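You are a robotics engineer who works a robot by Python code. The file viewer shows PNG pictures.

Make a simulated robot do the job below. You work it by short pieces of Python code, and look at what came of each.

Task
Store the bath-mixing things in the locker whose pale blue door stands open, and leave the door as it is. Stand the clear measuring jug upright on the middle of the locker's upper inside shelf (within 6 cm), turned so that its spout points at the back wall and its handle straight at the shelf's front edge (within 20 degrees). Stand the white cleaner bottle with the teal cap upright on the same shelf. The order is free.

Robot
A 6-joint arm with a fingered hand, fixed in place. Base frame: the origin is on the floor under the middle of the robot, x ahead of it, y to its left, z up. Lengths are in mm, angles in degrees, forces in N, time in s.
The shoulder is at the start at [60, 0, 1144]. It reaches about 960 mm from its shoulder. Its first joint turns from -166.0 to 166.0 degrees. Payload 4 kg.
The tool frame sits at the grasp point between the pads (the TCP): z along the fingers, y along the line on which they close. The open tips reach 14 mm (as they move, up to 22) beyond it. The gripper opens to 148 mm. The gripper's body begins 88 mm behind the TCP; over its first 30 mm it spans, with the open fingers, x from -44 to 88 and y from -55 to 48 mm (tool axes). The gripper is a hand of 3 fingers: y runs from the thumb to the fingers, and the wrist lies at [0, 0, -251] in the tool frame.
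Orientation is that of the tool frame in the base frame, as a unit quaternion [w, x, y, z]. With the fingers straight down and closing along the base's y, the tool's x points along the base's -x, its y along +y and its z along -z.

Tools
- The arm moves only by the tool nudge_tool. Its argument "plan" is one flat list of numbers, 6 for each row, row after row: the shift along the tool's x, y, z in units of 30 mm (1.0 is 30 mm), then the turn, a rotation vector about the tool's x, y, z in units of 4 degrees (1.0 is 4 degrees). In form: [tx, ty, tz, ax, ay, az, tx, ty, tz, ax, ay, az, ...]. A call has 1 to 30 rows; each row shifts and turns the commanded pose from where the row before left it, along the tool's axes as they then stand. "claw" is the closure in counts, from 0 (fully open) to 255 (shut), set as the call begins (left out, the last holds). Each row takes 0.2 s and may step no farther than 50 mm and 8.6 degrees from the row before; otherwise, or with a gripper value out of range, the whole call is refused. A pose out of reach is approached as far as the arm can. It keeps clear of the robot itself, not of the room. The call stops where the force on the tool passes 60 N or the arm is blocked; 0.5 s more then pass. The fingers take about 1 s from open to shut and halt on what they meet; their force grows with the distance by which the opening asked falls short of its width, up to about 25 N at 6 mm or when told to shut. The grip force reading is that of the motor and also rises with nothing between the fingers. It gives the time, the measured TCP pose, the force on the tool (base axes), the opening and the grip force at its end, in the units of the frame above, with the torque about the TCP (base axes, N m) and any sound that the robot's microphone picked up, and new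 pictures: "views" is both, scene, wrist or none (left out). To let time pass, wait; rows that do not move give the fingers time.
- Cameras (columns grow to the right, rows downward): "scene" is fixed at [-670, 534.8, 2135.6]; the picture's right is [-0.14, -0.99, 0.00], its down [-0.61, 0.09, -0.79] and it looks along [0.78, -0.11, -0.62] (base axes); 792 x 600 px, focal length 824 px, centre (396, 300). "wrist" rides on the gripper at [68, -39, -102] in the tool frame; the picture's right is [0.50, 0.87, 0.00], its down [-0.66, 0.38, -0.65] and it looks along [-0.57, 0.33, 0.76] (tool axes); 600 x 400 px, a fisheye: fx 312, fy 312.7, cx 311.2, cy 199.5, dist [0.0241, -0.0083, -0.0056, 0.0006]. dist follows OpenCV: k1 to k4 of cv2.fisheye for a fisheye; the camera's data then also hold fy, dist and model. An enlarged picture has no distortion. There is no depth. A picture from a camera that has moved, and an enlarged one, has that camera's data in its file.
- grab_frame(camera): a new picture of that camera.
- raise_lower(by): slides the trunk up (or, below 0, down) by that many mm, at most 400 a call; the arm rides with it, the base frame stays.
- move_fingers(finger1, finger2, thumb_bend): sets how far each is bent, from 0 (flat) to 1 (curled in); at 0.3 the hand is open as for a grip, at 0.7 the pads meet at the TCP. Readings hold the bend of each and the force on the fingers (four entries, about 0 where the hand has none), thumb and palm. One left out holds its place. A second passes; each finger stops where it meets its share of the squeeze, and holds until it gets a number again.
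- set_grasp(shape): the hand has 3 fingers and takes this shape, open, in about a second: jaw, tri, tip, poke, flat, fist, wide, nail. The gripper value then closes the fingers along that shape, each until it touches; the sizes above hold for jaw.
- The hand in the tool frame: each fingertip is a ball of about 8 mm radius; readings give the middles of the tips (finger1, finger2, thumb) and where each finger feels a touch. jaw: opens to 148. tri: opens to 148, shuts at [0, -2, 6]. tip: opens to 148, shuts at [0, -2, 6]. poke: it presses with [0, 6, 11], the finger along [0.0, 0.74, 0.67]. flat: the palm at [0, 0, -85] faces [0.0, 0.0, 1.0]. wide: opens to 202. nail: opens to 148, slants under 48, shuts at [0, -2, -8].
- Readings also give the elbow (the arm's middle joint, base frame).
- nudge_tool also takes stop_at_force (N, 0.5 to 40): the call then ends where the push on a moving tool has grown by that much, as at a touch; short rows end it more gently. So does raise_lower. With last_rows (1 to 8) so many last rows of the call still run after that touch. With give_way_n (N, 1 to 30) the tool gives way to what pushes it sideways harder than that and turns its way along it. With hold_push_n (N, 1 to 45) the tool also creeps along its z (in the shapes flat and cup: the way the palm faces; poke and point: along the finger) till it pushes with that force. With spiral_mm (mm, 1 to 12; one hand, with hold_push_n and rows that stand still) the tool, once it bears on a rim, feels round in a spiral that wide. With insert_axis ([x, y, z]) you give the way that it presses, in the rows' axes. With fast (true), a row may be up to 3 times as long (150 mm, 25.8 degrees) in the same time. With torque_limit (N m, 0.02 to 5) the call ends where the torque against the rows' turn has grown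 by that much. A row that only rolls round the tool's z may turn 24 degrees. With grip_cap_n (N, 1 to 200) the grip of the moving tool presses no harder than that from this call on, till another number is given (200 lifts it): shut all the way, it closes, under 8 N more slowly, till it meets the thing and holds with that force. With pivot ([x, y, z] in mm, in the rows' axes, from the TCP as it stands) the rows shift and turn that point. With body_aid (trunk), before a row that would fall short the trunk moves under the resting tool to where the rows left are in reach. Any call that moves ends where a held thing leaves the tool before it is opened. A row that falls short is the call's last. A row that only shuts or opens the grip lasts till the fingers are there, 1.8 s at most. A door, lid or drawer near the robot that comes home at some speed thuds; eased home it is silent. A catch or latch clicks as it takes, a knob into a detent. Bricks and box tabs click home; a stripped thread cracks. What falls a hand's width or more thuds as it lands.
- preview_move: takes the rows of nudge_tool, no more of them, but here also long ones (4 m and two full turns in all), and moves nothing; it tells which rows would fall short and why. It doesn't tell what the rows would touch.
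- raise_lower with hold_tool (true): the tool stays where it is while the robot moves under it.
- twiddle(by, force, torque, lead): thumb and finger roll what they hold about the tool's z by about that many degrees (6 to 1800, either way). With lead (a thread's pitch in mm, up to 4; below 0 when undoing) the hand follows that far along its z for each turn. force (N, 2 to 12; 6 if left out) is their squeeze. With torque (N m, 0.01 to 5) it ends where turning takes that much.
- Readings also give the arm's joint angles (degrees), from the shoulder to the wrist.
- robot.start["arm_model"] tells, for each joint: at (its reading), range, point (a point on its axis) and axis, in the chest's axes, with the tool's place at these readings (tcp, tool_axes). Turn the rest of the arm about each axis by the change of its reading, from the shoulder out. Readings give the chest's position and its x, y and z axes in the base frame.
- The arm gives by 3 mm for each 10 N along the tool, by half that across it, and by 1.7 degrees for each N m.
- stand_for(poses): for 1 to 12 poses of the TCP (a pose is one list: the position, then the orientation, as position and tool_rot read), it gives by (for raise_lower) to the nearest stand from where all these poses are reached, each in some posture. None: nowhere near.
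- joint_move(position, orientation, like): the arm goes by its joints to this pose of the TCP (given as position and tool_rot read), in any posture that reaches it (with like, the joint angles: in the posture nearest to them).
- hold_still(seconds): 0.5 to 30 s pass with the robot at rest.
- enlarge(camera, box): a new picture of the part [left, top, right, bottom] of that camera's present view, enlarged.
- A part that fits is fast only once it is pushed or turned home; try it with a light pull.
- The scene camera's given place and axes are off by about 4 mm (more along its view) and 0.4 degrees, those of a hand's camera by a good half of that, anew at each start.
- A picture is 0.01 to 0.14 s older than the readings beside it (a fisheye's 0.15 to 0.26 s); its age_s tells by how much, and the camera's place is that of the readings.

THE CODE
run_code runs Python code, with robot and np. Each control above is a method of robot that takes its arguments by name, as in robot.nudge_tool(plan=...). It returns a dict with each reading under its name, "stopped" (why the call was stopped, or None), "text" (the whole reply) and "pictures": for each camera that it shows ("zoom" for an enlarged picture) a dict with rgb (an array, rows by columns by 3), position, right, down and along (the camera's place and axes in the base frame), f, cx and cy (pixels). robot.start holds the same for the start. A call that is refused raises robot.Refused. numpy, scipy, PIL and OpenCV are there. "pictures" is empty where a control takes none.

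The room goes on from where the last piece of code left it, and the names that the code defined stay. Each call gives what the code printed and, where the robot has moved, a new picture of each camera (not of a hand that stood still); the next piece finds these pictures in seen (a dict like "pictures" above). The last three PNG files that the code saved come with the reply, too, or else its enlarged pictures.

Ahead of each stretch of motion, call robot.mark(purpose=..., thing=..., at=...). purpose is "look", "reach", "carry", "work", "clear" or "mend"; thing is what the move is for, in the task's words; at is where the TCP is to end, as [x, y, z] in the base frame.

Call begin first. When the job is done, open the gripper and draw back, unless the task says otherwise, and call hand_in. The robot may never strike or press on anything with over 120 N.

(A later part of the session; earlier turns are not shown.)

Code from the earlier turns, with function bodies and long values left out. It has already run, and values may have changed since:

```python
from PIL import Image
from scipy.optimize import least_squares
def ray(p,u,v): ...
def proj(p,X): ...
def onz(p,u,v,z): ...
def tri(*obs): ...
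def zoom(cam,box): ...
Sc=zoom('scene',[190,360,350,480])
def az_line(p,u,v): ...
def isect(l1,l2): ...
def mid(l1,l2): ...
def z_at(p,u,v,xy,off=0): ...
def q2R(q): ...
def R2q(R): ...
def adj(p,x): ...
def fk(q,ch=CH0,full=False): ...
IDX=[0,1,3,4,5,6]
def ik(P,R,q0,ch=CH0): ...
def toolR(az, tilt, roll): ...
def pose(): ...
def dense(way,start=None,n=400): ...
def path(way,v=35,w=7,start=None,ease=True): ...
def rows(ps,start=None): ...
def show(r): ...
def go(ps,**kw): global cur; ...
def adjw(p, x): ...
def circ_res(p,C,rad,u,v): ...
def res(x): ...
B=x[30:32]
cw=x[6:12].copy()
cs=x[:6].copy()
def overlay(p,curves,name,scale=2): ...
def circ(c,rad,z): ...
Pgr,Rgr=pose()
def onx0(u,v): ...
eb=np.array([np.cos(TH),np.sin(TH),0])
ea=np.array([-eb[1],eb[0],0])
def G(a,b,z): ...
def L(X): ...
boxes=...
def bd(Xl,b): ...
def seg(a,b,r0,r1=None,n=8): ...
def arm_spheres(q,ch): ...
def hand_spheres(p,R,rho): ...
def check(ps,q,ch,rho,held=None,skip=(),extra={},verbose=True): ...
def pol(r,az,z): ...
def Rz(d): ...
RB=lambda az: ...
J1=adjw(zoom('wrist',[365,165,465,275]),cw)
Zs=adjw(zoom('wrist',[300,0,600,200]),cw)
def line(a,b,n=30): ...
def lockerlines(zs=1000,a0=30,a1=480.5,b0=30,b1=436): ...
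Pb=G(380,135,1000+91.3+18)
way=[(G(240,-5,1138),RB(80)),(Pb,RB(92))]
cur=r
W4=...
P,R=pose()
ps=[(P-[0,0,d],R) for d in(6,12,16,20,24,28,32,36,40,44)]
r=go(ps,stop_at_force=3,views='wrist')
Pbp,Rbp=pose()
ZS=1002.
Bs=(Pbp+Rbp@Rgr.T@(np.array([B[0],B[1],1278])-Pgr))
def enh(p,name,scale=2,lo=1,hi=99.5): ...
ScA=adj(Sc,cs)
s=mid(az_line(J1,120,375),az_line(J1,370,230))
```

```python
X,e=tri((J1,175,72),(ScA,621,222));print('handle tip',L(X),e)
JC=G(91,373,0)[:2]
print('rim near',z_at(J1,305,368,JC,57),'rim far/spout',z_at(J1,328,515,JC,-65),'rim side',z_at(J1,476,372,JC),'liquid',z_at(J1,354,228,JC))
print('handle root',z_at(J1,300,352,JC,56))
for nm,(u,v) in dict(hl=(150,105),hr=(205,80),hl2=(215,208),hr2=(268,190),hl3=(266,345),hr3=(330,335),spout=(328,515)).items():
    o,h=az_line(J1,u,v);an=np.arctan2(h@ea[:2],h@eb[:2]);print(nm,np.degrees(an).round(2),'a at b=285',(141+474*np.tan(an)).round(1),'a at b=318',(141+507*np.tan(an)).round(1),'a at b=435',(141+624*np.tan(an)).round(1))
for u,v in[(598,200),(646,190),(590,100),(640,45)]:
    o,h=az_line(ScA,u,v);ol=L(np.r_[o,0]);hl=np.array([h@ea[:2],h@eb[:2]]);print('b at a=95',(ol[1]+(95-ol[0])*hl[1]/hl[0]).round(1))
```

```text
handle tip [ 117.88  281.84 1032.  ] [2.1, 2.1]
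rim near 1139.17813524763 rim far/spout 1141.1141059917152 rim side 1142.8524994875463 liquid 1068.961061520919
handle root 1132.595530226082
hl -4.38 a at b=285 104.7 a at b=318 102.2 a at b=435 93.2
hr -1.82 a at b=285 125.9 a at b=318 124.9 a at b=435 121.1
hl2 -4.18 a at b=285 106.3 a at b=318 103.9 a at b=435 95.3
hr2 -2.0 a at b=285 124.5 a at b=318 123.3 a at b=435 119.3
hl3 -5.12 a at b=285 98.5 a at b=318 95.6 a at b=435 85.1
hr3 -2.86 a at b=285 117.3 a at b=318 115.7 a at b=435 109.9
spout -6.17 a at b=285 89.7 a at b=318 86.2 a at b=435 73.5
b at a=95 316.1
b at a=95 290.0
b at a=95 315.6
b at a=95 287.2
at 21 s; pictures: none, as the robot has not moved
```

```python
boxes['shelf']=([31,30,982],[480,436,1002])
def cyl_boxes(c,rad,z0,z1,name):
    k=0.7071*rad
    return {name:([c[0]-rad*.92,c[1]-rad*.4,z0],[c[0]+rad*.92,c[1]+rad*.4,z1]),name+'2':([c[0]-rad*.4,c[1]-rad*.92,z0],[c[0]+rad*.4,c[1]+rad*.92,z1]),name+'3':([c[0]-k,c[1]-k,z0],[c[0]+k,c[1]+k,z1])}
bl=L(Bs);exB={**cyl_boxes(bl,30,1002,1118,'bottle'),**cyl_boxes(bl,18,1002,1162,'cap')}
ch=np.array(cur['chest position']);qn=np.array(cur['joint angles'])
h92=np.array([np.cos(np.radians(92)),np.sin(np.radians(92)),0])
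Wc=(Pbp-100*h92+[0,0,42],toolR(88,24,3))
way1=[(Pbp-40*h92+[0,0,22],toolR(92,18,0)),Wc]
ps=path(way1,v=30)
q=check(ps,qn,ch,62,extra=exB)
print()
Wpre=(G(138,197,1085),toolR(30,85,90))
way2=[(G(228,95,1130),toolR(60,55,45)),Wpre]
ps2=path(way2,v=35,start=Wc)
q=check(ps2,q,ch,37,extra=exB)
q=check([(G(115,283,1075),toolR(30,87,90)),(G(255,143,1088),toolR(45,87,90))],q,ch,37,extra=exB)
```

```text
[ 373.  131. 1098.] [-83.  30.  63. -22.  84. -34.] 0.0 ['arm 28 cap3', 'hand -0 cap3']
[ 361.  120. 1108.] [-82.  27.  67. -21.  82. -34.] 0.0 ['arm 44 cap3', 'hand 14 bottle3']
[ 343.  103. 1119.] [-82.  21.  74. -19.  78. -32.] 0.0 ['arm 62 top', 'hand 16 bottle2']
[ 325.   86. 1128.] [-81.  16.  81. -17.  73. -28.] 0.0 ['arm 57 top', 'hand 30 bottle2']
[ 312.   74. 1133.] [-81.  12.  86. -16.  69. -25.] 0.0 ['arm 54 top', 'hand 42 bottle2']
[ 306.   68. 1135.] [-81.  10.  89. -15.  67. -24.] 0.0 ['arm 54 top', 'hand 48 bottle2']

[ 303.   67. 1135.] [-81.   9.  90. -14.  65. -21.] 0.0 ['arm 56 top', 'hand 47 bottle2']
[ 299.   67. 1135.] [-80.   7.  93. -13.  61. -16.] 0.0 ['arm 62 top', 'hand 48 bottle2']
[ 292.   66. 1135.] [-80.   5.  98. -11.  54.  -9.] 0.0 ['arm 71 top', 'hand 51 bottle3']
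[ 285.   67. 1135.] [-80.   3. 102. -11.  48.  -1.] 0.0 ['arm 82 top', 'hand 53 bottle3']
[ 277.   68. 1134.] [-80.   1. 105. -11.  42.   8.] 0.0 ['arm 93 top', 'hand 57 bottle3']
[ 270.   70. 1134.] [-80.  -1. 109. -12.  37.  18.] 0.0 ['arm 95 rwall', 'hand 62 bottle3']
[ 262.   72. 1133.] [-80.  -2. 112. -16.  32.  29.] 0.0 ['arm 94 rwall', 'hand 67 bottle']
[ 255.   76. 1133.] [-80.  -3. 115. -22.  27.  43.] 0.0 ['arm 95 rwall', 'hand 73 bottle']
[ 248.   80. 1132.] [-80.  -4. 117. -31.  24.  60.] 0.0 ['arm 97 rwall', 'hand 80 bottle']
[ 240.   85. 1131.] [-81.  -4. 119. -44.  22.  80.] 0.0 ['arm 99 rwall', 'hand 88 bottle']
[ 233.   90. 1131.] [-82.  -4. 121. -59.  22. 100.] 0.0 ['arm 103 rwall', 'hand 93 shelf']
[ 227.   96. 1130.] [-82.  -3. 122. -74.  23. 120.] 0.0 ['arm 106 rwall', 'hand 93 shelf']
[ 220.  103. 1128.] [-82.  -3. 125. -93.  25. 144.] 0.0 ['arm 107 rwall', 'hand 93 shelf']
[ 212.  111. 1126.] [ -83.   -2.  127. -109.   28.  163.] 0.0 ['arm 107 rwall', 'hand 92 shelf']
[ 204.  119. 1123.] [ -83.   -1.  129. -121.   34.  177.] 0.0 ['arm 107 rwall', 'hand 90 shelf']
[ 196.  128. 1119.] [ -83.    1.  131. -129.   41.  188.] 0.0 ['arm 107 rwall', 'hand 86 shelf']
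[ 187.  138. 1114.] [ -82.    4.  132. -135.   48.  196.] 0.0 ['arm 105 rwall', 'hand 77 shelf']
[ 177.  148. 1109.] [ -82.    7.  132. -139.   54.  203.] 0.0 ['arm 96 shelf', 'hand 66 shelf']
[ 168.  159. 1104.] [ -82.   10.  132. -142.   61.  208.] 0.0 ['arm 84 shelf', 'hand 55 shelf']
[ 158.  171. 1098.] [ -81.   13.  131. -144.   67.  213.] 0.0 ['arm 72 shelf', 'hand 44 shelf']
[ 148.  183. 1092.] [ -81.   17.  130. -145.   72.  217.] 0.0 ['arm 61 shelf', 'hand 34 shelf']
[ 141.  192. 1087.] [ -80.   19.  128. -145.   76.  220.] 0.0 ['arm 53 shelf', 'hand 27 shelf']
[ 138.  197. 1085.] [ -80.   20.  127. -145.   77.  221.] 0.0 ['arm 50 shelf', 'hand 23 shelf']
[ 115.  283. 1075.] [ -71.   29.  116. -152.   72.  224.] 0.0 ['arm 14 shelf', 'hand 12 shelf']
[ 255.  143. 1088.] [ -93.   20.  130. -149.   80.  223.] 0.0 ['arm 51 shelf', 'hand 25 shelf']
at 21 s; pictures: none, as the robot has not moved
```

```python
def all_ik(P,R,ch,qa):
    sols=[]
    for j5 in(-120,-40,40,120):
        for j6 in(-70,70):
            for j7 in(-120,0,120):
                q=np.array(qa,float);q[4:]=[j5,j6,j7];q,e=ik(P,R,q,ch);q=(q+180)%360-180
                if e<.5 and not any(np.abs(q-s).max()<1 for s in sols): sols.append(q)
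    return sols
qa=[-80,20,0,127,0,0,0]
for nm,(p,R) in dict(pre=Wpre,grasp=(G(115,283,1075),toolR(30,87,90)),place=(G(255,143,1088),toolR(45,87,90))).items():
    print(nm,[s.round() for s in all_ik(p,R,ch,qa)])
qc,_=ik(*Wc,qn,ch)
qp=[s for s in all_ik(*Wpre,ch,qa) if s[5]<0][0]
def checkq(qs,ch,rho,extra={}):
    bx={**boxes,**extra}
    for q in qs:
        p,R=fk(q,ch);out=[]
        for nm,S in(('arm',arm_spheres(q,ch)),('hand',hand_spheres(p,R,rho))):
            C=L(np.array([s[0] for s in S]));rr=np.array([s[1] for s in S])
            m=min(((bd(C,b)-rr).min(),k) for k,b in bx.items());out.append(f'{nm} {m[0]:.0f} {m[1]}')
        print(L(p).round(),q[IDX].round(),out)
exJ=cyl_boxes([91,373],60,1002,1142,'jug');exJ['handle']=([103,276,1025],[127,320,1135])
checkq(np.linspace(qc,qp,15),ch,62,{**exB,**exJ})
```

```text
pre [array([ -80.,   20.,    0.,  127., -145.,   77., -139.]), array([-80.,  20.,   0., 127.,  79., -77.,  85.]), array([ 100., -126.,    0.,  127.,   90.,  118.,   50.]), array([ 100.,  -31.,    0., -102.,   45.,   69., -149.])]
grasp [array([ -71.,   29.,    0.,  116., -152.,   72., -136.]), array([-71.,  29.,   0., 116.,  68., -72.,  84.])]
place [array([ -93.,   20.,    0.,  130., -149.,   80., -137.]), array([-93.,  20.,   0., 130.,  76., -80.,  89.])]
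[ 306.   68. 1135.] [-81.  10.  89. -15.  67. -24.] ['arm 54 top', 'hand 48 bottle2']
[ 327.   81. 1126.] [-81.  11.  91.  -8.  57. -16.] ['arm 74 top', 'hand 30 bottle2']
[ 346.   96. 1118.] [-81.  12.  94.  -2.  47.  -8.] ['arm 86 cap3', 'hand 19 cap2']
[ 359.  111. 1113.] [-81.  12.  97.   5.  36.  -1.] ['arm 71 cap3', 'hand 9 cap3']
[ 368.  127. 1110.] [-81.  13. 100.  12.  26.   7.] ['arm 58 cap3', 'hand 1 cap']
[ 370.  145. 1107.] [-81.  14. 102.  19.  16.  15.] ['arm 49 cap3', 'hand -0 cap3']
[ 365.  162. 1104.] [-81.  15. 105.  25.   5.  23.] ['arm 44 cap3', 'hand -10 bottle2']
[ 353.  179. 1101.] [-81.  15. 108.  32.  -5.  31.] ['arm 44 cap', 'hand -12 bottle2']
[ 335.  194. 1098.] [-80.  16. 111.  39. -15.  38.] ['arm 46 bottle', 'hand -12 bottle2']
[ 310.  206. 1094.] [-80.  17. 113.  45. -26.  46.] ['arm 52 bottle', 'hand -12 bottle']
[ 280.  214. 1090.] [-80.  17. 116.  52. -36.  54.] ['arm 64 bottle', 'hand 7 bottle']
[ 246.  218. 1087.] [-80.  18. 119.  59. -46.  62.] ['arm 76 shelf', 'hand 27 shelf']
[ 210.  216. 1084.] [-80.  19. 122.  66. -57.  69.] ['arm 66 shelf', 'hand 22 shelf']
[ 173.  209. 1084.] [-80.  20. 124.  72. -67.  77.] ['arm 57 shelf', 'hand 18 shelf']
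[ 138.  197. 1085.] [-80.  20. 127.  79. -77.  85.] ['arm 50 shelf', 'hand 15 shelf']
at 21 s; pictures: none, as the robot has not moved
```

```python
def minclear(qs,ch,rho,extra):
    bx={**boxes,**extra};m={}
    for q in qs:
        p,R=fk(q,ch);S=arm_spheres(q,ch)+hand_spheres(p,R,rho)
        C=L(np.array([s[0] for s in S]));rr=np.array([s[1] for s in S])
        for k,b in bx.items(): m[k]=min(m.get(k,1e9),(bd(C,b)-rr).min())
    return {k:round(v) for k,v in m.items() if v<80}
Wpre=(G(136,205,1088),toolR(30,85,90))
qp=[s for s in all_ik(*Wpre,ch,qa) if s[5]<0][0]
for qi in([-68,8,0,98,-10,48,0],[-66,8,0,100,-15,40,0],[-68,6,0,105,-20,30,10],[-70,6,0,108,-15,20,20],[-70,8,0,108,0,15,20]):
    qi=np.array(qi,float);p,R=fk(qi,ch);qs=np.linspace(qi,qp,20)
    print(qi,L(p).round(),minclear(qs,ch,62,{**exB,**exJ}),'amax',max(L(fk(q,ch)[0])[0] for q in qs).round())
```

```text
[-68.   8.   0.  98. -10.  48.   0.] [ 206.  145. 1118.] {'rwall': 44, 'shelf': 18, 'bottle': 30, 'bottle2': 41, 'bottle3': 34, 'cap': 42, 'cap2': 49, 'cap3': 44, 'jug2': 77, 'handle': 36} amax 275.0
[-66.   8.   0. 100. -15.  40.   0.] [ 177.  173. 1119.] {'rwall': 30, 'shelf': 18, 'table': 67, 'bin': 76, 'bottle': 46, 'bottle2': 59, 'bottle3': 50, 'cap': 50, 'cap2': 58, 'cap3': 53, 'jug2': 77, 'handle': 36} amax 259.0
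[-68.   6.   0. 105. -20.  30.  10.] [ 185.  173. 1124.] {'rwall': 37, 'shelf': 18, 'table': 70, 'bottle': 41, 'bottle2': 53, 'bottle3': 45, 'cap': 52, 'cap2': 58, 'cap3': 54, 'handle': 40} amax 264.0
[-70.   6.   0. 108. -15.  20.  20.] [ 217.  172. 1124.] {'rwall': 47, 'shelf': 18, 'table': 78, 'bottle': 34, 'bottle2': 46, 'bottle3': 39, 'cap': 46, 'cap2': 53, 'cap3': 49, 'handle': 42} amax 270.0
[-70.   8.   0. 108.   0.  15.  20.] [ 239.  180. 1118.] {'rwall': 51, 'shelf': 18, 'bottle': 40, 'bottle2': 53, 'bottle3': 45, 'cap': 52, 'cap2': 59, 'cap3': 54, 'handle': 39} amax 264.0
at 21 s; pictures: none, as the robot has not moved
```

```python
qi=np.array([-70,7,0,104,-6,32,8.]);Wi=fk(qi,ch);print(L(Wi[0]).round(),minclear(np.linspace(qi,qp,20),ch,60,{**exB,**exJ}))
way1=[(Pbp-38*h92+[0,0,20],toolR(92,17,0)),(Pbp-92*h92+[0,0,40]-10*ea,toolR(88,23,2)),Wi]
ps=path(way1,v=30)
q=check(ps,qn,ch,60,extra={**exB,**exJ})
print(robot.preview_move(plan=rows(ps))['text'])
```

```text
[ 228.  154. 1115.] {'rwall': 52, 'shelf': 18, 'bottle': 32, 'bottle2': 44, 'bottle3': 37, 'cap': 44, 'cap2': 51, 'cap3': 46, 'handle': 39}
[ 373.  130. 1098.] [-83.  30.  62. -22.  85. -34.] 0.0 ['arm 27 cap3', 'hand -0 cap3']
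[ 361.  119. 1107.] [-82.  27.  66. -21.  83. -34.] 0.0 ['arm 43 cap3', 'hand 12 bottle3']
[ 342.  103. 1117.] [-82.  22.  73. -20.  80. -33.] 0.0 ['arm 62 top', 'hand 14 bottle2']
[ 323.   86. 1126.] [-81.  17.  80. -18.  75. -30.] 0.0 ['arm 56 top', 'hand 29 bottle2']
[ 302.   73. 1133.] [-80.  11.  87. -16.  70. -26.] 0.0 ['arm 54 top', 'hand 42 bottle2']
[ 296.   79. 1133.] [-79.   9.  91. -14.  63. -20.] 0.0 ['arm 60 top', 'hand 35 bottle2']
[ 287.   88. 1133.] [-78.   8.  94. -12.  57. -14.] 0.0 ['arm 67 top', 'hand 31 bottle2']
[ 275.  100. 1131.] [-77.   7.  97. -11.  51.  -8.] 0.0 ['arm 76 top', 'hand 28 cap3']
[ 261.  115. 1128.] [-75.   6.  99.  -9.  45.  -2.] 0.0 ['arm 81 rwall', 'hand 34 bottle']
[ 246.  133. 1123.] [-72.   6. 102.  -8.  39.   3.] 0.0 ['arm 66 rwall', 'hand 48 bottle']
[ 234.  147. 1118.] [-71.   7. 103.  -7.  34.   6.] 0.0 ['arm 56 rwall', 'hand 61 bottle']
[ 228.  154. 1115.] [-70.   7. 104.  -6.  32.   8.] 0.0 ['arm 52 rwall', 'hand 61 shelf']
every row is in reach
fingertips at the last pose, as now bent (base frame): [[234.0, 555.0, 1128.0], [278.0, 524.0, 1116.0], [230.0, 510.0, 1091.0]]
at 21 s; pictures: scene, wrist
```

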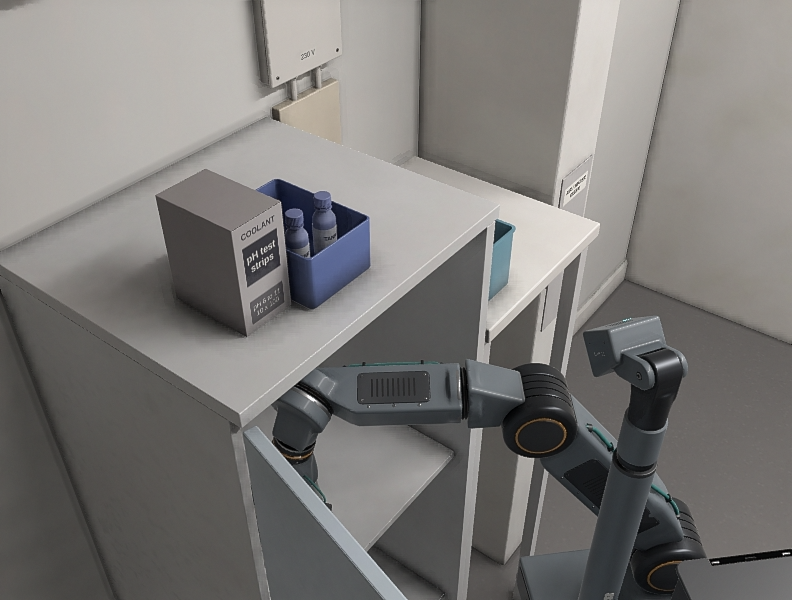

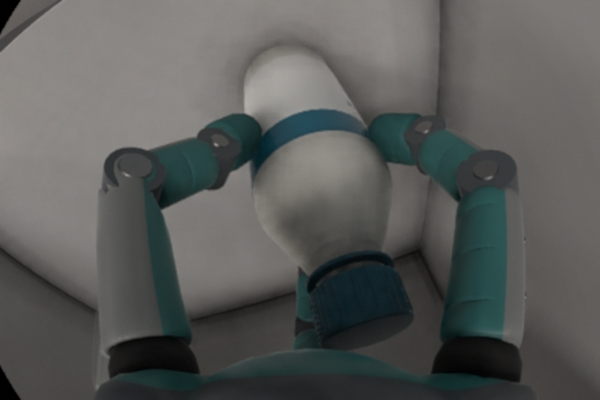

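```python
robot.mark(purpose='clear',thing='white cleaner bottle with the teal cap',at=Wi[0].round().tolist())
r=robot.nudge_tool(plan=[0]*6,claw=70,views='wrist');cur=r;show(r)
Image.fromarray(r['pictures']['wrist']['rgb']).save('open.png')
if r['finger_gap']>95 and max(r['finger forces'])<1:
    ps=path(way1,v=30)
    r=go(ps,views='both')
    W5=adjw(robot.grab_frame(camera='wrist')['pictures']['wrist'],cw)
```

```text
stopped None
position [126.5, 618.1, 1093.2]
tool_rot [-0.002, -0.016, 0.99, 0.14]
force [0.0, -0.2, -0.6]
wrist_torque [-0.01, 0.01, 0.01]
finger_gap 104.0
grasp_force 0.0
finger forces [0.0, 0.0, 0.0, 0.0, 0.1, 0.0]
fingertips [[53.1, 31.5, 6.0], [-52.9, 30.9, 6.5], [0.2, -61.4, 6.3]]
joint angles [-82.9, 31.8, 0.0, 60.1, -22.5, 85.8, -34.3]
elbow [89.2, 235.4, 1310.9]
chest position [-0.3, 2.0, 994.6]
stopped None
position [247.5, 526.6, 1115.0]
tool_rot [-0.004, 0.3, 0.886, 0.354]
force [0.1, 0.5, 0.5]
wrist_torque [0.01, -0.02, 0.0]
finger_gap 104.0
grasp_force 0.0
finger forces [0.1, 0.0, 0.0, 0.0, 0.0, 0.0]
fingertips [[53.1, 31.5, 6.0], [-52.9, 30.9, 6.5], [0.2, -61.4, 6.3]]
joint angles [-69.8, 7.3, 0.0, 103.6, -5.1, 32.1, 7.0]
elbow [91.5, 83.7, 1379.8]
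chest position [-1.2, 1.0, 995.0]
err [ 1.9  1.6 -0. ] 0.33
at 25 s; pictures: scene, wrist, open.png
```

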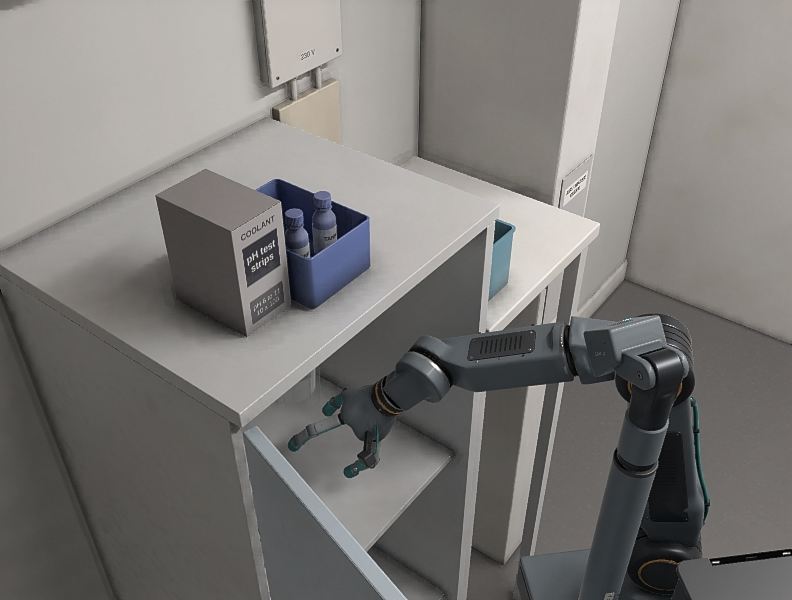

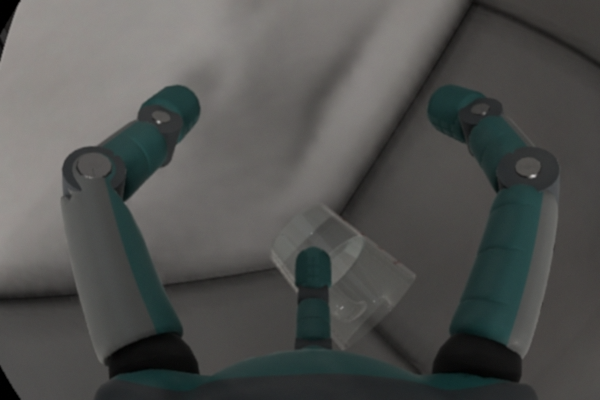

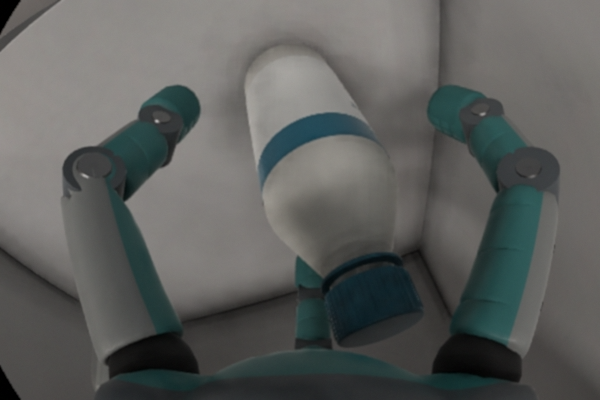

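```python
J2=adjw(zoom('wrist',[255,190,425,360]),cw);enh(J2,'j2e.png')
overlay(W5,lockerlines(1002)+[circ(JC,49,1002),circ(JC,58,1141),line(G(115,283,1028),G(115,283,1130))],'o.png')
Sh=adj(zoom('scene',[270,310,500,490]),cs);Image.fromarray(Sh['rgb']).save('sh.png')
```

```text
at 25 s; pictures: j2e.png, o.png, sh.png
```

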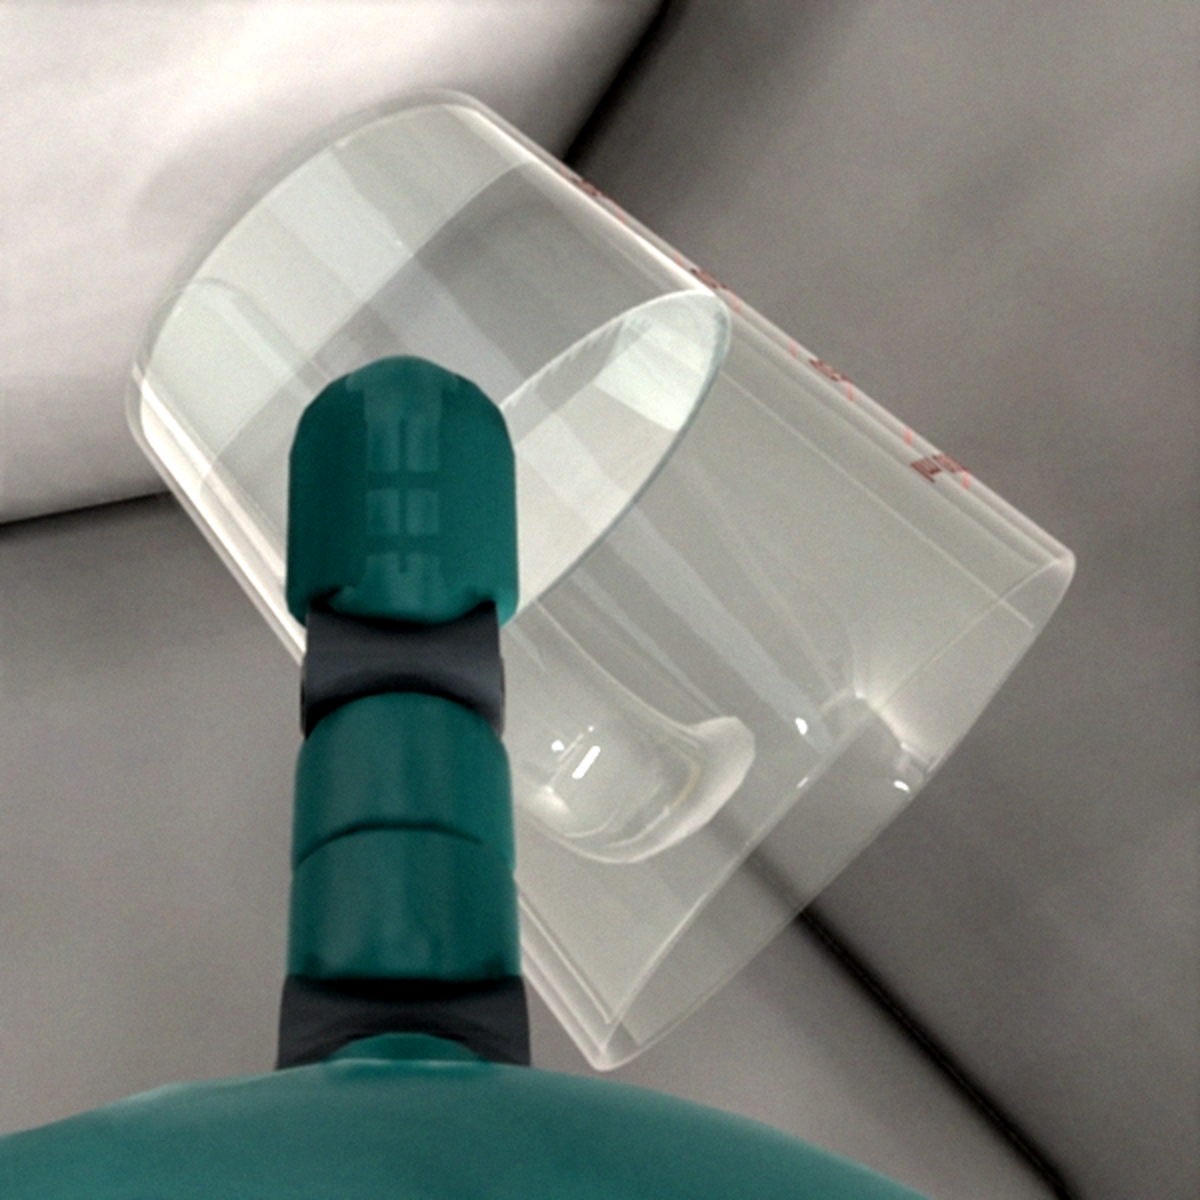

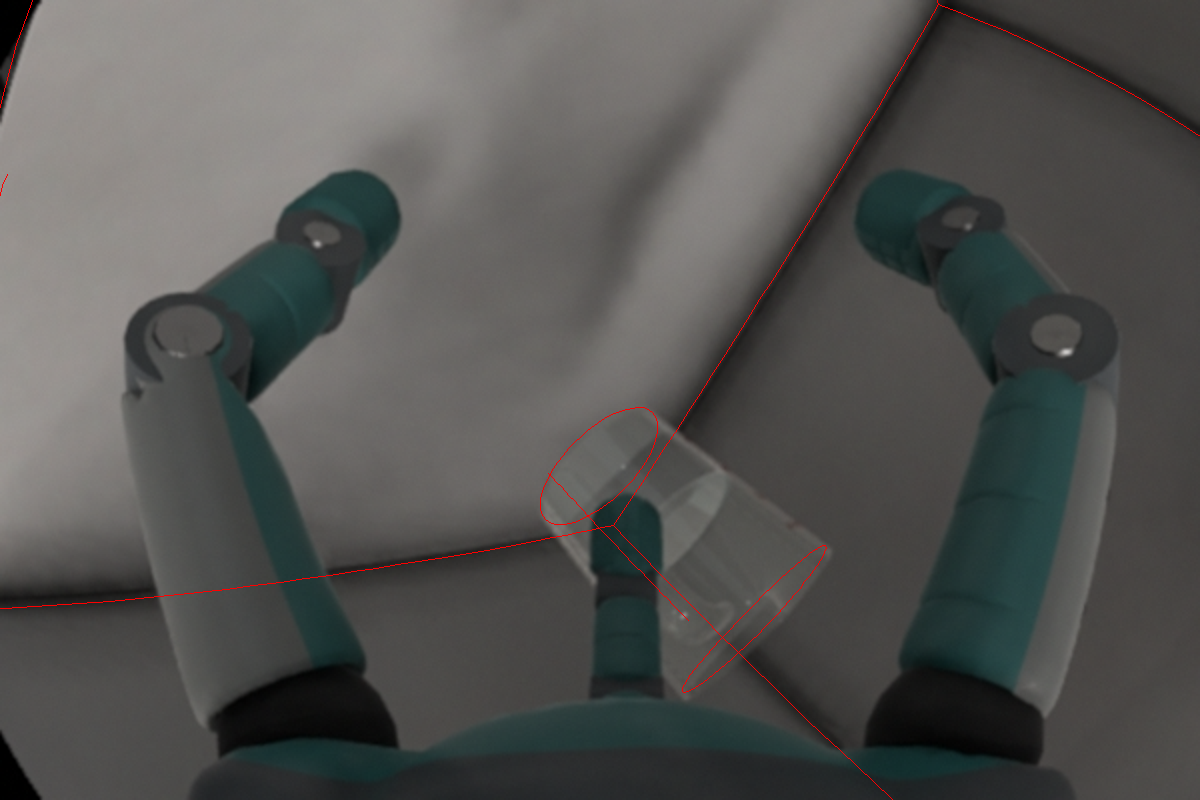

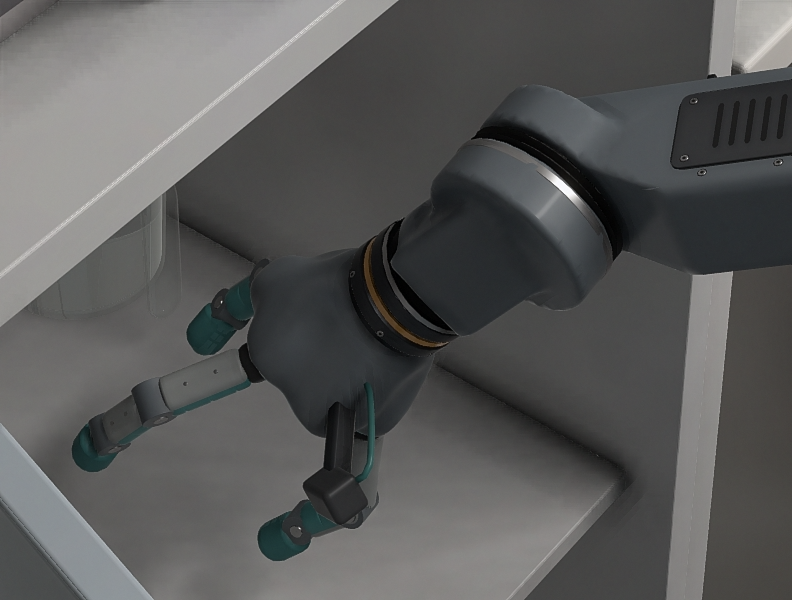

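```python
def jres(y):
    c=G(y[0],y[1],0)[:2];r0,r1,H=y[2:5];r=[]
    for p,pts in((J1,[(120,375),(168,498),(262,92),(330,172),(468,360)]),(J2,[(70,226),(150,333),(293,527),(245,53),(370,146),(530,273)])):
        for u,v in pts:
            o,h=az_line(p,u,v);d=c-o;z=z_at(p,u,v,c);r.append(abs(h[0]*d[1]-h[1]*d[0])-(r0+(r1-r0)*(z-ZS)/140))
    for p,pts,z,rad in((J2,[(160,70),(100,122)],ZS+1,r0-1),(J1,[(225,72)],ZS+1,r0-1),(J2,[(380,418),(450,342),(440,427),(515,318)],ZS+H,r1-1),(J1,[(305,368),(400,343),(220,425)],ZS+H,r1-1)):
        for u,v in pts: r.append(circ_res(p,np.r_[c,z],rad,u,v)*0.7)
    return r
s=least_squares(jres,[91,373,49,58,140],diff_step=1e-3);print(s.x,np.round(s.fun,1))
jc=s.x[:2];JC=G(*jc,0)[:2]
for nm,o in dict(tip=((J1,175,68),(J2,93,143)),tipS=((J2,93,143),(ScA,621,226)),root=((J1,299,352),(J2,345,410)),spout=((J1,330,515),(J2,462,388))).items():
    X,e=tri(*o);l=L(X);print(nm,l,e,'dir',np.degrees(np.arctan2(l[0]-jc[0],-(l[1]-jc[1]))).round(1),'r',np.linalg.norm(l[:2]-jc).round(1))
for p in(W5,):
    print('right wall',[L(onz(p,u,v,ZS)).round() for u,v in[(20,298),(60,297),(200,281),(260,271)]],'back',[L(onz(p,u,v,ZS)).round() for u,v in[(345,208),(400,130),(472,3)]])
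print('right wall',[L(onz(W4,u,v,ZS)).round() for u,v in[(5,237),(50,270),(90,295)]],'left',[L(onz(W4,u,v,ZS)).round() for u,v in[(426,30),(427,90),(414,243)]])
```

```text
[ 92.25 368.4   49.65  58.88 143.01] [ 0.3  0.5 -1.   0.8 -1.4 -0.1 -0.6 -0.8  0.4  0.9 -0.7 -1.8 -1.3  2.2 -0.5 -0.2  3.2  0.2  2.1  1.8  0.7]
tip [ 120.07  280.93 1031.3 ] [2.0, 2.0] dir 17.6 r 91.8
tipS [ 119.72  281.42 1033.6 ] [1.0, 1.0] dir 17.5 r 91.2
root [ 105.21  308.25 1137.4 ] [0.2, 0.2] dir 12.2 r 61.5
spout [  75.7   432.75 1144.3 ] [1.5, 1.5] dir -165.6 r 66.4
right wall [array([  36.,   54., 1002.]), array([  34.,   91., 1002.]), array([  32.,  241., 1002.]), array([  32.,  333., 1002.])] back [array([ 135.,  442., 1002.]), array([ 270.,  457., 1002.]), array([ 486.,  445., 1002.])]
right wall [array([  36.,  173., 1002.]), array([  38.,  250., 1002.]), array([  39.,  325., 1002.])] left [array([ 491.,  137., 1002.]), array([ 492.,  191., 1002.]), array([ 491.,  445., 1002.])]
at 25 s; pictures: none, as the robot has not moved
```

```python
ch=np.array(cur['chest position']);qn=np.array(cur['joint angles'])
Wpre=(G(135,208,1092),toolR(30,86,90))
qp=[s for s in all_ik(*Wpre,ch,qa) if s[5]<0 and s[0]<0][0];print(qp)
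mc=minclear(np.linspace(qn,qp,25),ch,62,{**exB,**exJ});print(mc)
if min(mc.values())>15:
    robot.mark(purpose='reach',thing='clear measuring jug',at=Wpre[0].round().tolist())
    r=robot.joint_move(position=Wpre[0].tolist(),orientation=R2q(Wpre[1]),like=qp.tolist());cur=r;print(r['text'])
    W6=adjw(robot.grab_frame(camera='wrist')['pictures']['wrist'],cw)
```

```text
[-78.71  20.93   0.   125.46  77.4  -76.73  84.26]
{'rwall': 51, 'shelf': 21, 'bottle': 33, 'bottle2': 45, 'bottle3': 38, 'cap': 45, 'cap2': 52, 'cap3': 48, 'jug2': 78, 'handle': 37}
t: 28.2
position: [350.2, 498.0, 1090.4]
tool_rot: [-0.175, 0.706, 0.188, 0.659]
force: [-0.7, 0.6, 0.8]
wrist_torque: [0.02, -0.01, 0.0]
finger_gap: 104.0
grasp_force: 0.1
shape: jaw
bend: [0.41, 0.41, 0.42]
finger forces: [0.0, 0.0, 0.0, 0.0, 0.0, 0.0]
fingertips: [[53.1, 31.5, 6.0], [-52.9, 30.9, 6.5], [0.1, -62.5, 5.3]]
joint angles: [-78.9, 20.8, 0.0, 125.5, 77.8, -76.9, 84.2]
elbow: [94.8, 171.1, 1347.7]
trunk travel left (down, up): [-427.0, 163.0]
chest position: [-1.2, 1.2, 995.0]
chest axes: [[1.0, 0.0, 0.0003], [0.0, 1.0, -0.0012], [-0.0003, 0.0012, 1.0]]
at 28 s; pictures: scene, wrist
```

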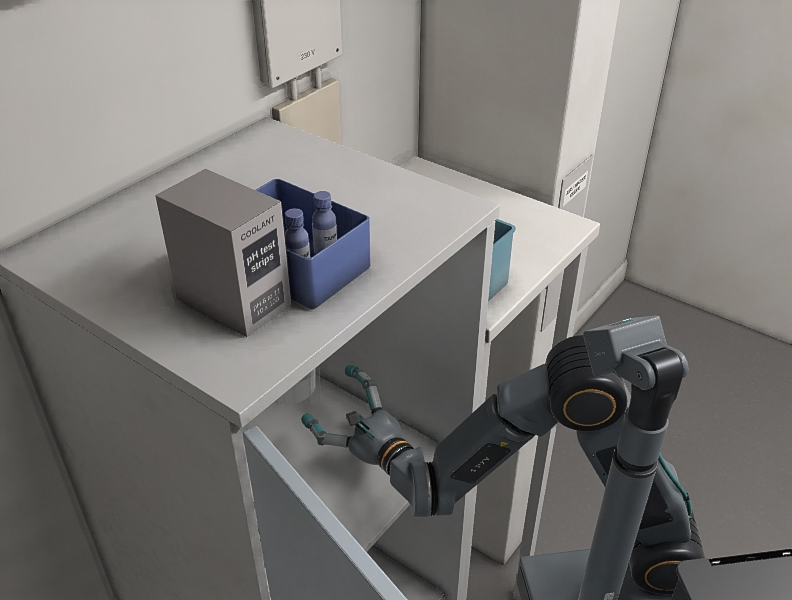

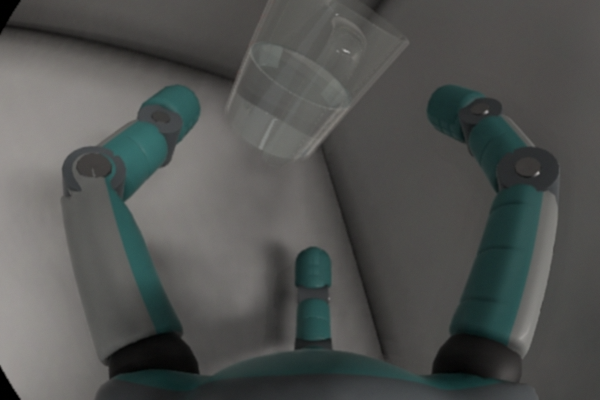

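```python
J3=adjw(zoom('wrist',[220,0,420,170]),cw);enh(J3,'j3e.png')
Si=adj(zoom('scene',[280,345,400,445]),cs);enh(Si,'si.png',1)
Sj=adj(zoom('scene',[340,400,520,560]),cs);enh(Sj,'sj.png',1)
```

```text
at 28 s; pictures: j3e.png, si.png, sj.png
```

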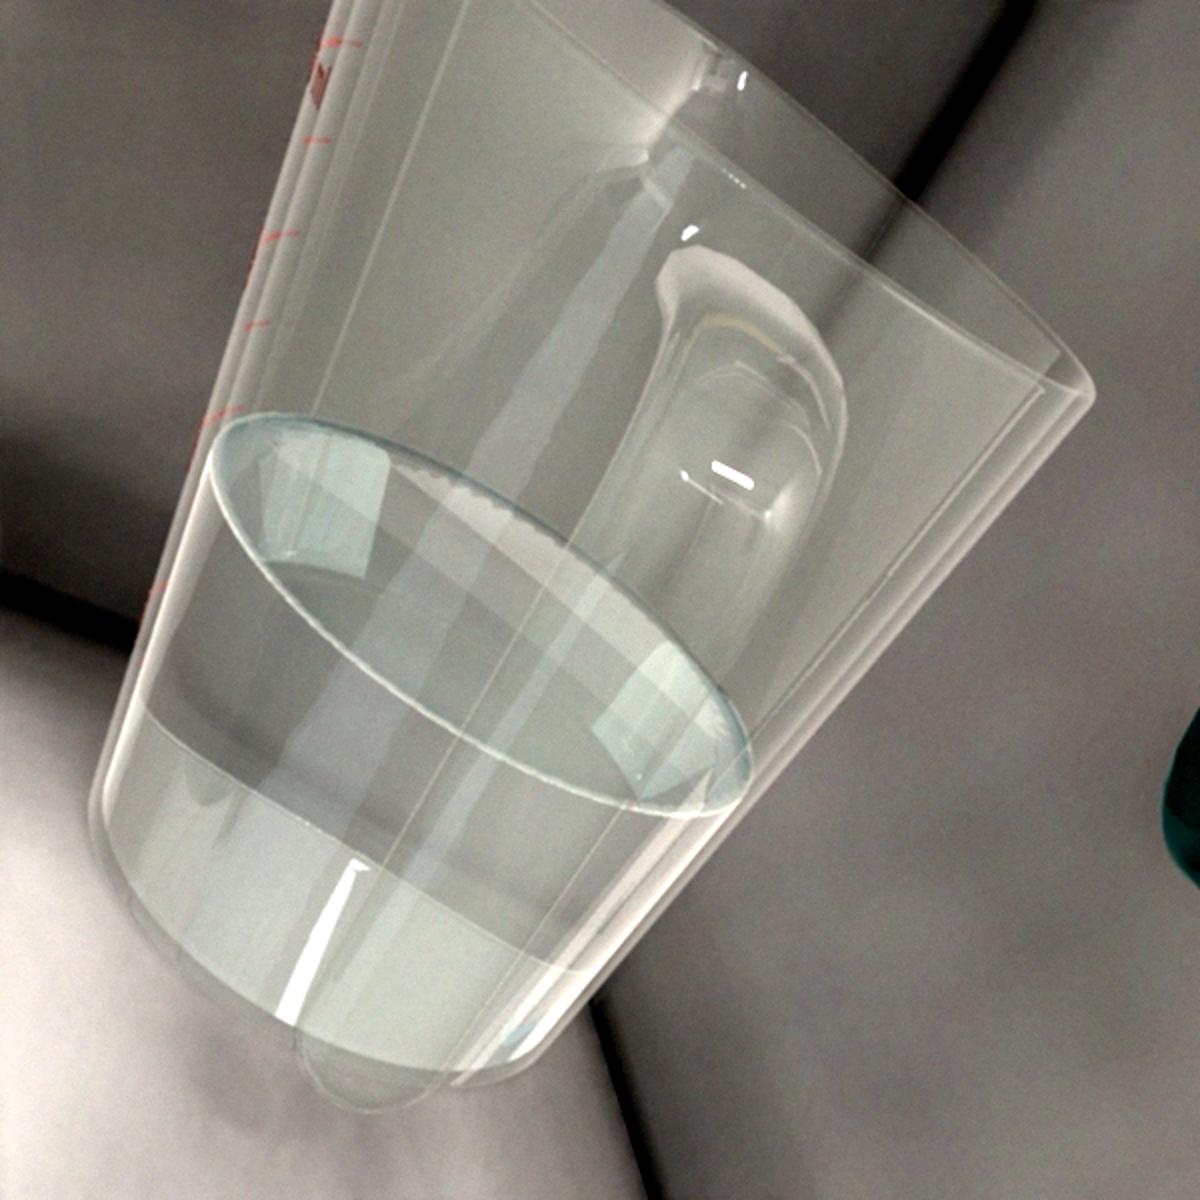

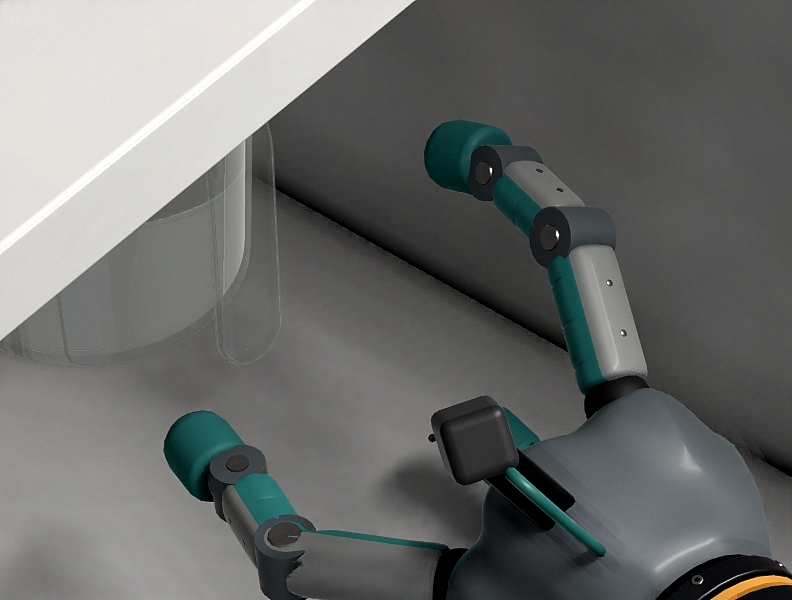

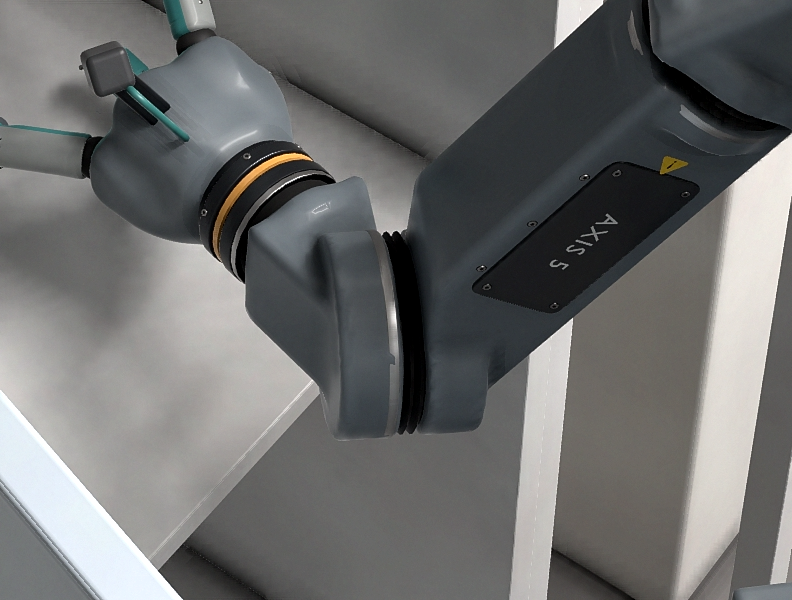

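```python
hd=np.array([np.sin(np.radians(15)),-np.cos(np.radians(15))]);hn=np.array([-hd[1],hd[0]])  # hn: to the left (+a)
def edge(p,u,v):
    o,h=az_line(p,u,v);ol=L(np.r_[o,0])[:2];hl=np.array([h@ea[:2],h@eb[:2]]);n=np.array([hl[1],-hl[0]])
    c=np.array([116,283.]);return n,(ol-c)@n,z_at(p,u,v,G(*c,0)[:2])
E={'J3':(J3,[(150,515),(192,432),(235,357),(287,267),(320,200),(226,533),(260,468),(315,402),(370,325),(410,250)]),
   'J1':(J1,[(150,105),(215,208),(205,80),(268,190)]),'J2':(J2,[(120,145),(270,300)]),'Si':(Si,[(217,320),(212,230),(280,315),(274,160)])}
for k,(p,pts) in E.items():
    for u,v in pts:
        n,off,z=edge(p,u,v);print(k,(u,v),'normal ang',np.degrees(np.arctan2(n[1],n[0])).round(1),'off',off.round(1),'z',z.round())
print('tip',L(tri((J3,178,553),(J2,93,143))[0]),L(tri((J3,178,553),(Si,247,364))[0]), z_at(J3,178,553,G(116,283,0)[:2]))
print('root',L(tri((J3,385,140),(J2,355,405))[0]),'spout',L(tri((J3,365,27),(J2,462,388))[0]))
print('highlight',z_at(J3,366,238,G(116,283,0)[:2]))
```

```text
J3 (150, 515) normal ang 24.3 off 10.1 z 1037.0
J3 (192, 432) normal ang 24.0 off 11.2 z 1066.0
J3 (235, 357) normal ang 24.0 off 11.0 z 1089.0
J3 (287, 267) normal ang 24.1 off 10.7 z 1113.0
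J3 (320, 200) normal ang 23.8 off 11.5 z 1128.0
J3 (226, 533) normal ang 30.8 off -10.1 z 1045.0
J3 (260, 468) normal ang 30.1 off -8.1 z 1068.0
J3 (315, 402) normal ang 30.9 off -10.5 z 1091.0
J3 (370, 325) normal ang 31.1 off -11.1 z 1113.0
J3 (410, 250) normal ang 30.5 off -9.4 z 1130.0
J1 (150, 105) normal ang 4.4 off -10.7 z 1036.0
J1 (215, 208) normal ang 4.2 off -9.1 z 1088.0
J1 (205, 80) normal ang 1.8 off 10.4 z 1039.0
J1 (268, 190) normal ang 2.0 off 8.9 z 1092.0
J2 (120, 145) normal ang 29.9 off 9.0 z 1038.0
J2 (270, 300) normal ang 29.8 off 9.5 z 1107.0
Si (217, 320) normal ang 44.6 off 9.2 z 1049.0
Si (212, 230) normal ang 44.6 off 8.3 z 1087.0
Si (280, 315) normal ang 45.6 off -10.0 z 1049.0
Si (274, 160) normal ang 45.7 off -11.9 z 1114.0
tip [ 113.68  288.4  1027.1 ] [ 112.13  287.83 1024.7 ] 1030.6445142368311
root [ 120.12  289.2  1142.3 ] spout [  84.37  417.22 1146.5 ]
highlight 1126.7653391449123
at 28 s; pictures: none, as the robot has not moved
```

```python
Rj=toolR(30,85,90);Hc=G(116,283,1077.5)
Pj=Hc-5*Rj[:,2]
ps=path([(Pj-35*Rj[:,2]+[0,0,1],Rj),(Pj,Rj)],v=20)
q=check(ps,np.array(cur['joint angles']),ch,55,extra=exB)
robot.mark(purpose='reach',thing='clear measuring jug',at=Pj.round().tolist())
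r=go(ps,claw=95,grip_cap_n=200,views='both')
W7=adjw(robot.grab_frame(camera='wrist')['pictures']['wrist'],cw)
J4=adjw(zoom('wrist',[150,0,470,300]),cw);enh(J4,'j4e.png')
Sk=adj(zoom('scene',[280,345,400,445]),cs);enh(Sk,'sk.png',1)
```

```text
[ 134.  215. 1089.] [-78.  22. 125.  77. -76.  84.] 0.0 ['arm 47 shelf', 'hand 20 shelf']
[ 131.  226. 1086.] [-77.  23. 123.  75. -75.  84.] 0.0 ['arm 41 shelf', 'hand 17 shelf']
[ 127.  243. 1082.] [-75.  24. 121.  73. -73.  83.] 0.0 ['arm 34 shelf', 'hand 14 shelf']
[ 122.  260. 1080.] [-73.  26. 118.  71. -71.  82.] 0.0 ['arm 28 shelf', 'hand 12 shelf']
[ 119.  272. 1078.] [-72.  27. 117.  70. -70.  81.] 0.0 ['arm 26 shelf', 'hand 10 shelf']
[ 117.  278. 1078.] [-72.  27. 116.  70. -69.  81.] 0.0 ['arm 26 shelf', 'hand 10 shelf']
stopped None
position [412.3, 533.8, 1079.1]
tool_rot [-0.176, 0.712, 0.192, 0.652]
force [0.6, -0.6, 0.0]
wrist_torque [0.0, 0.02, 0.0]
finger_gap 92.2
grasp_force 0.1
finger forces [0.1, 0.0, 0.0, 0.0, 0.0, 0.0]
fingertips [[47.2, 27.2, 6.5], [-46.8, 26.2, 6.2], [-0.9, -54.1, 5.6]]
joint angles [-71.6, 26.9, 0.0, 116.0, 69.6, -69.0, 81.1]
elbow [126.9, 198.7, 1329.0]
chest position [-1.1, 1.3, 995.0]
err [ 0.7 -0.9  1.2] 0.2
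at 30 s; pictures: scene, wrist, j4e.png, sk.png
```

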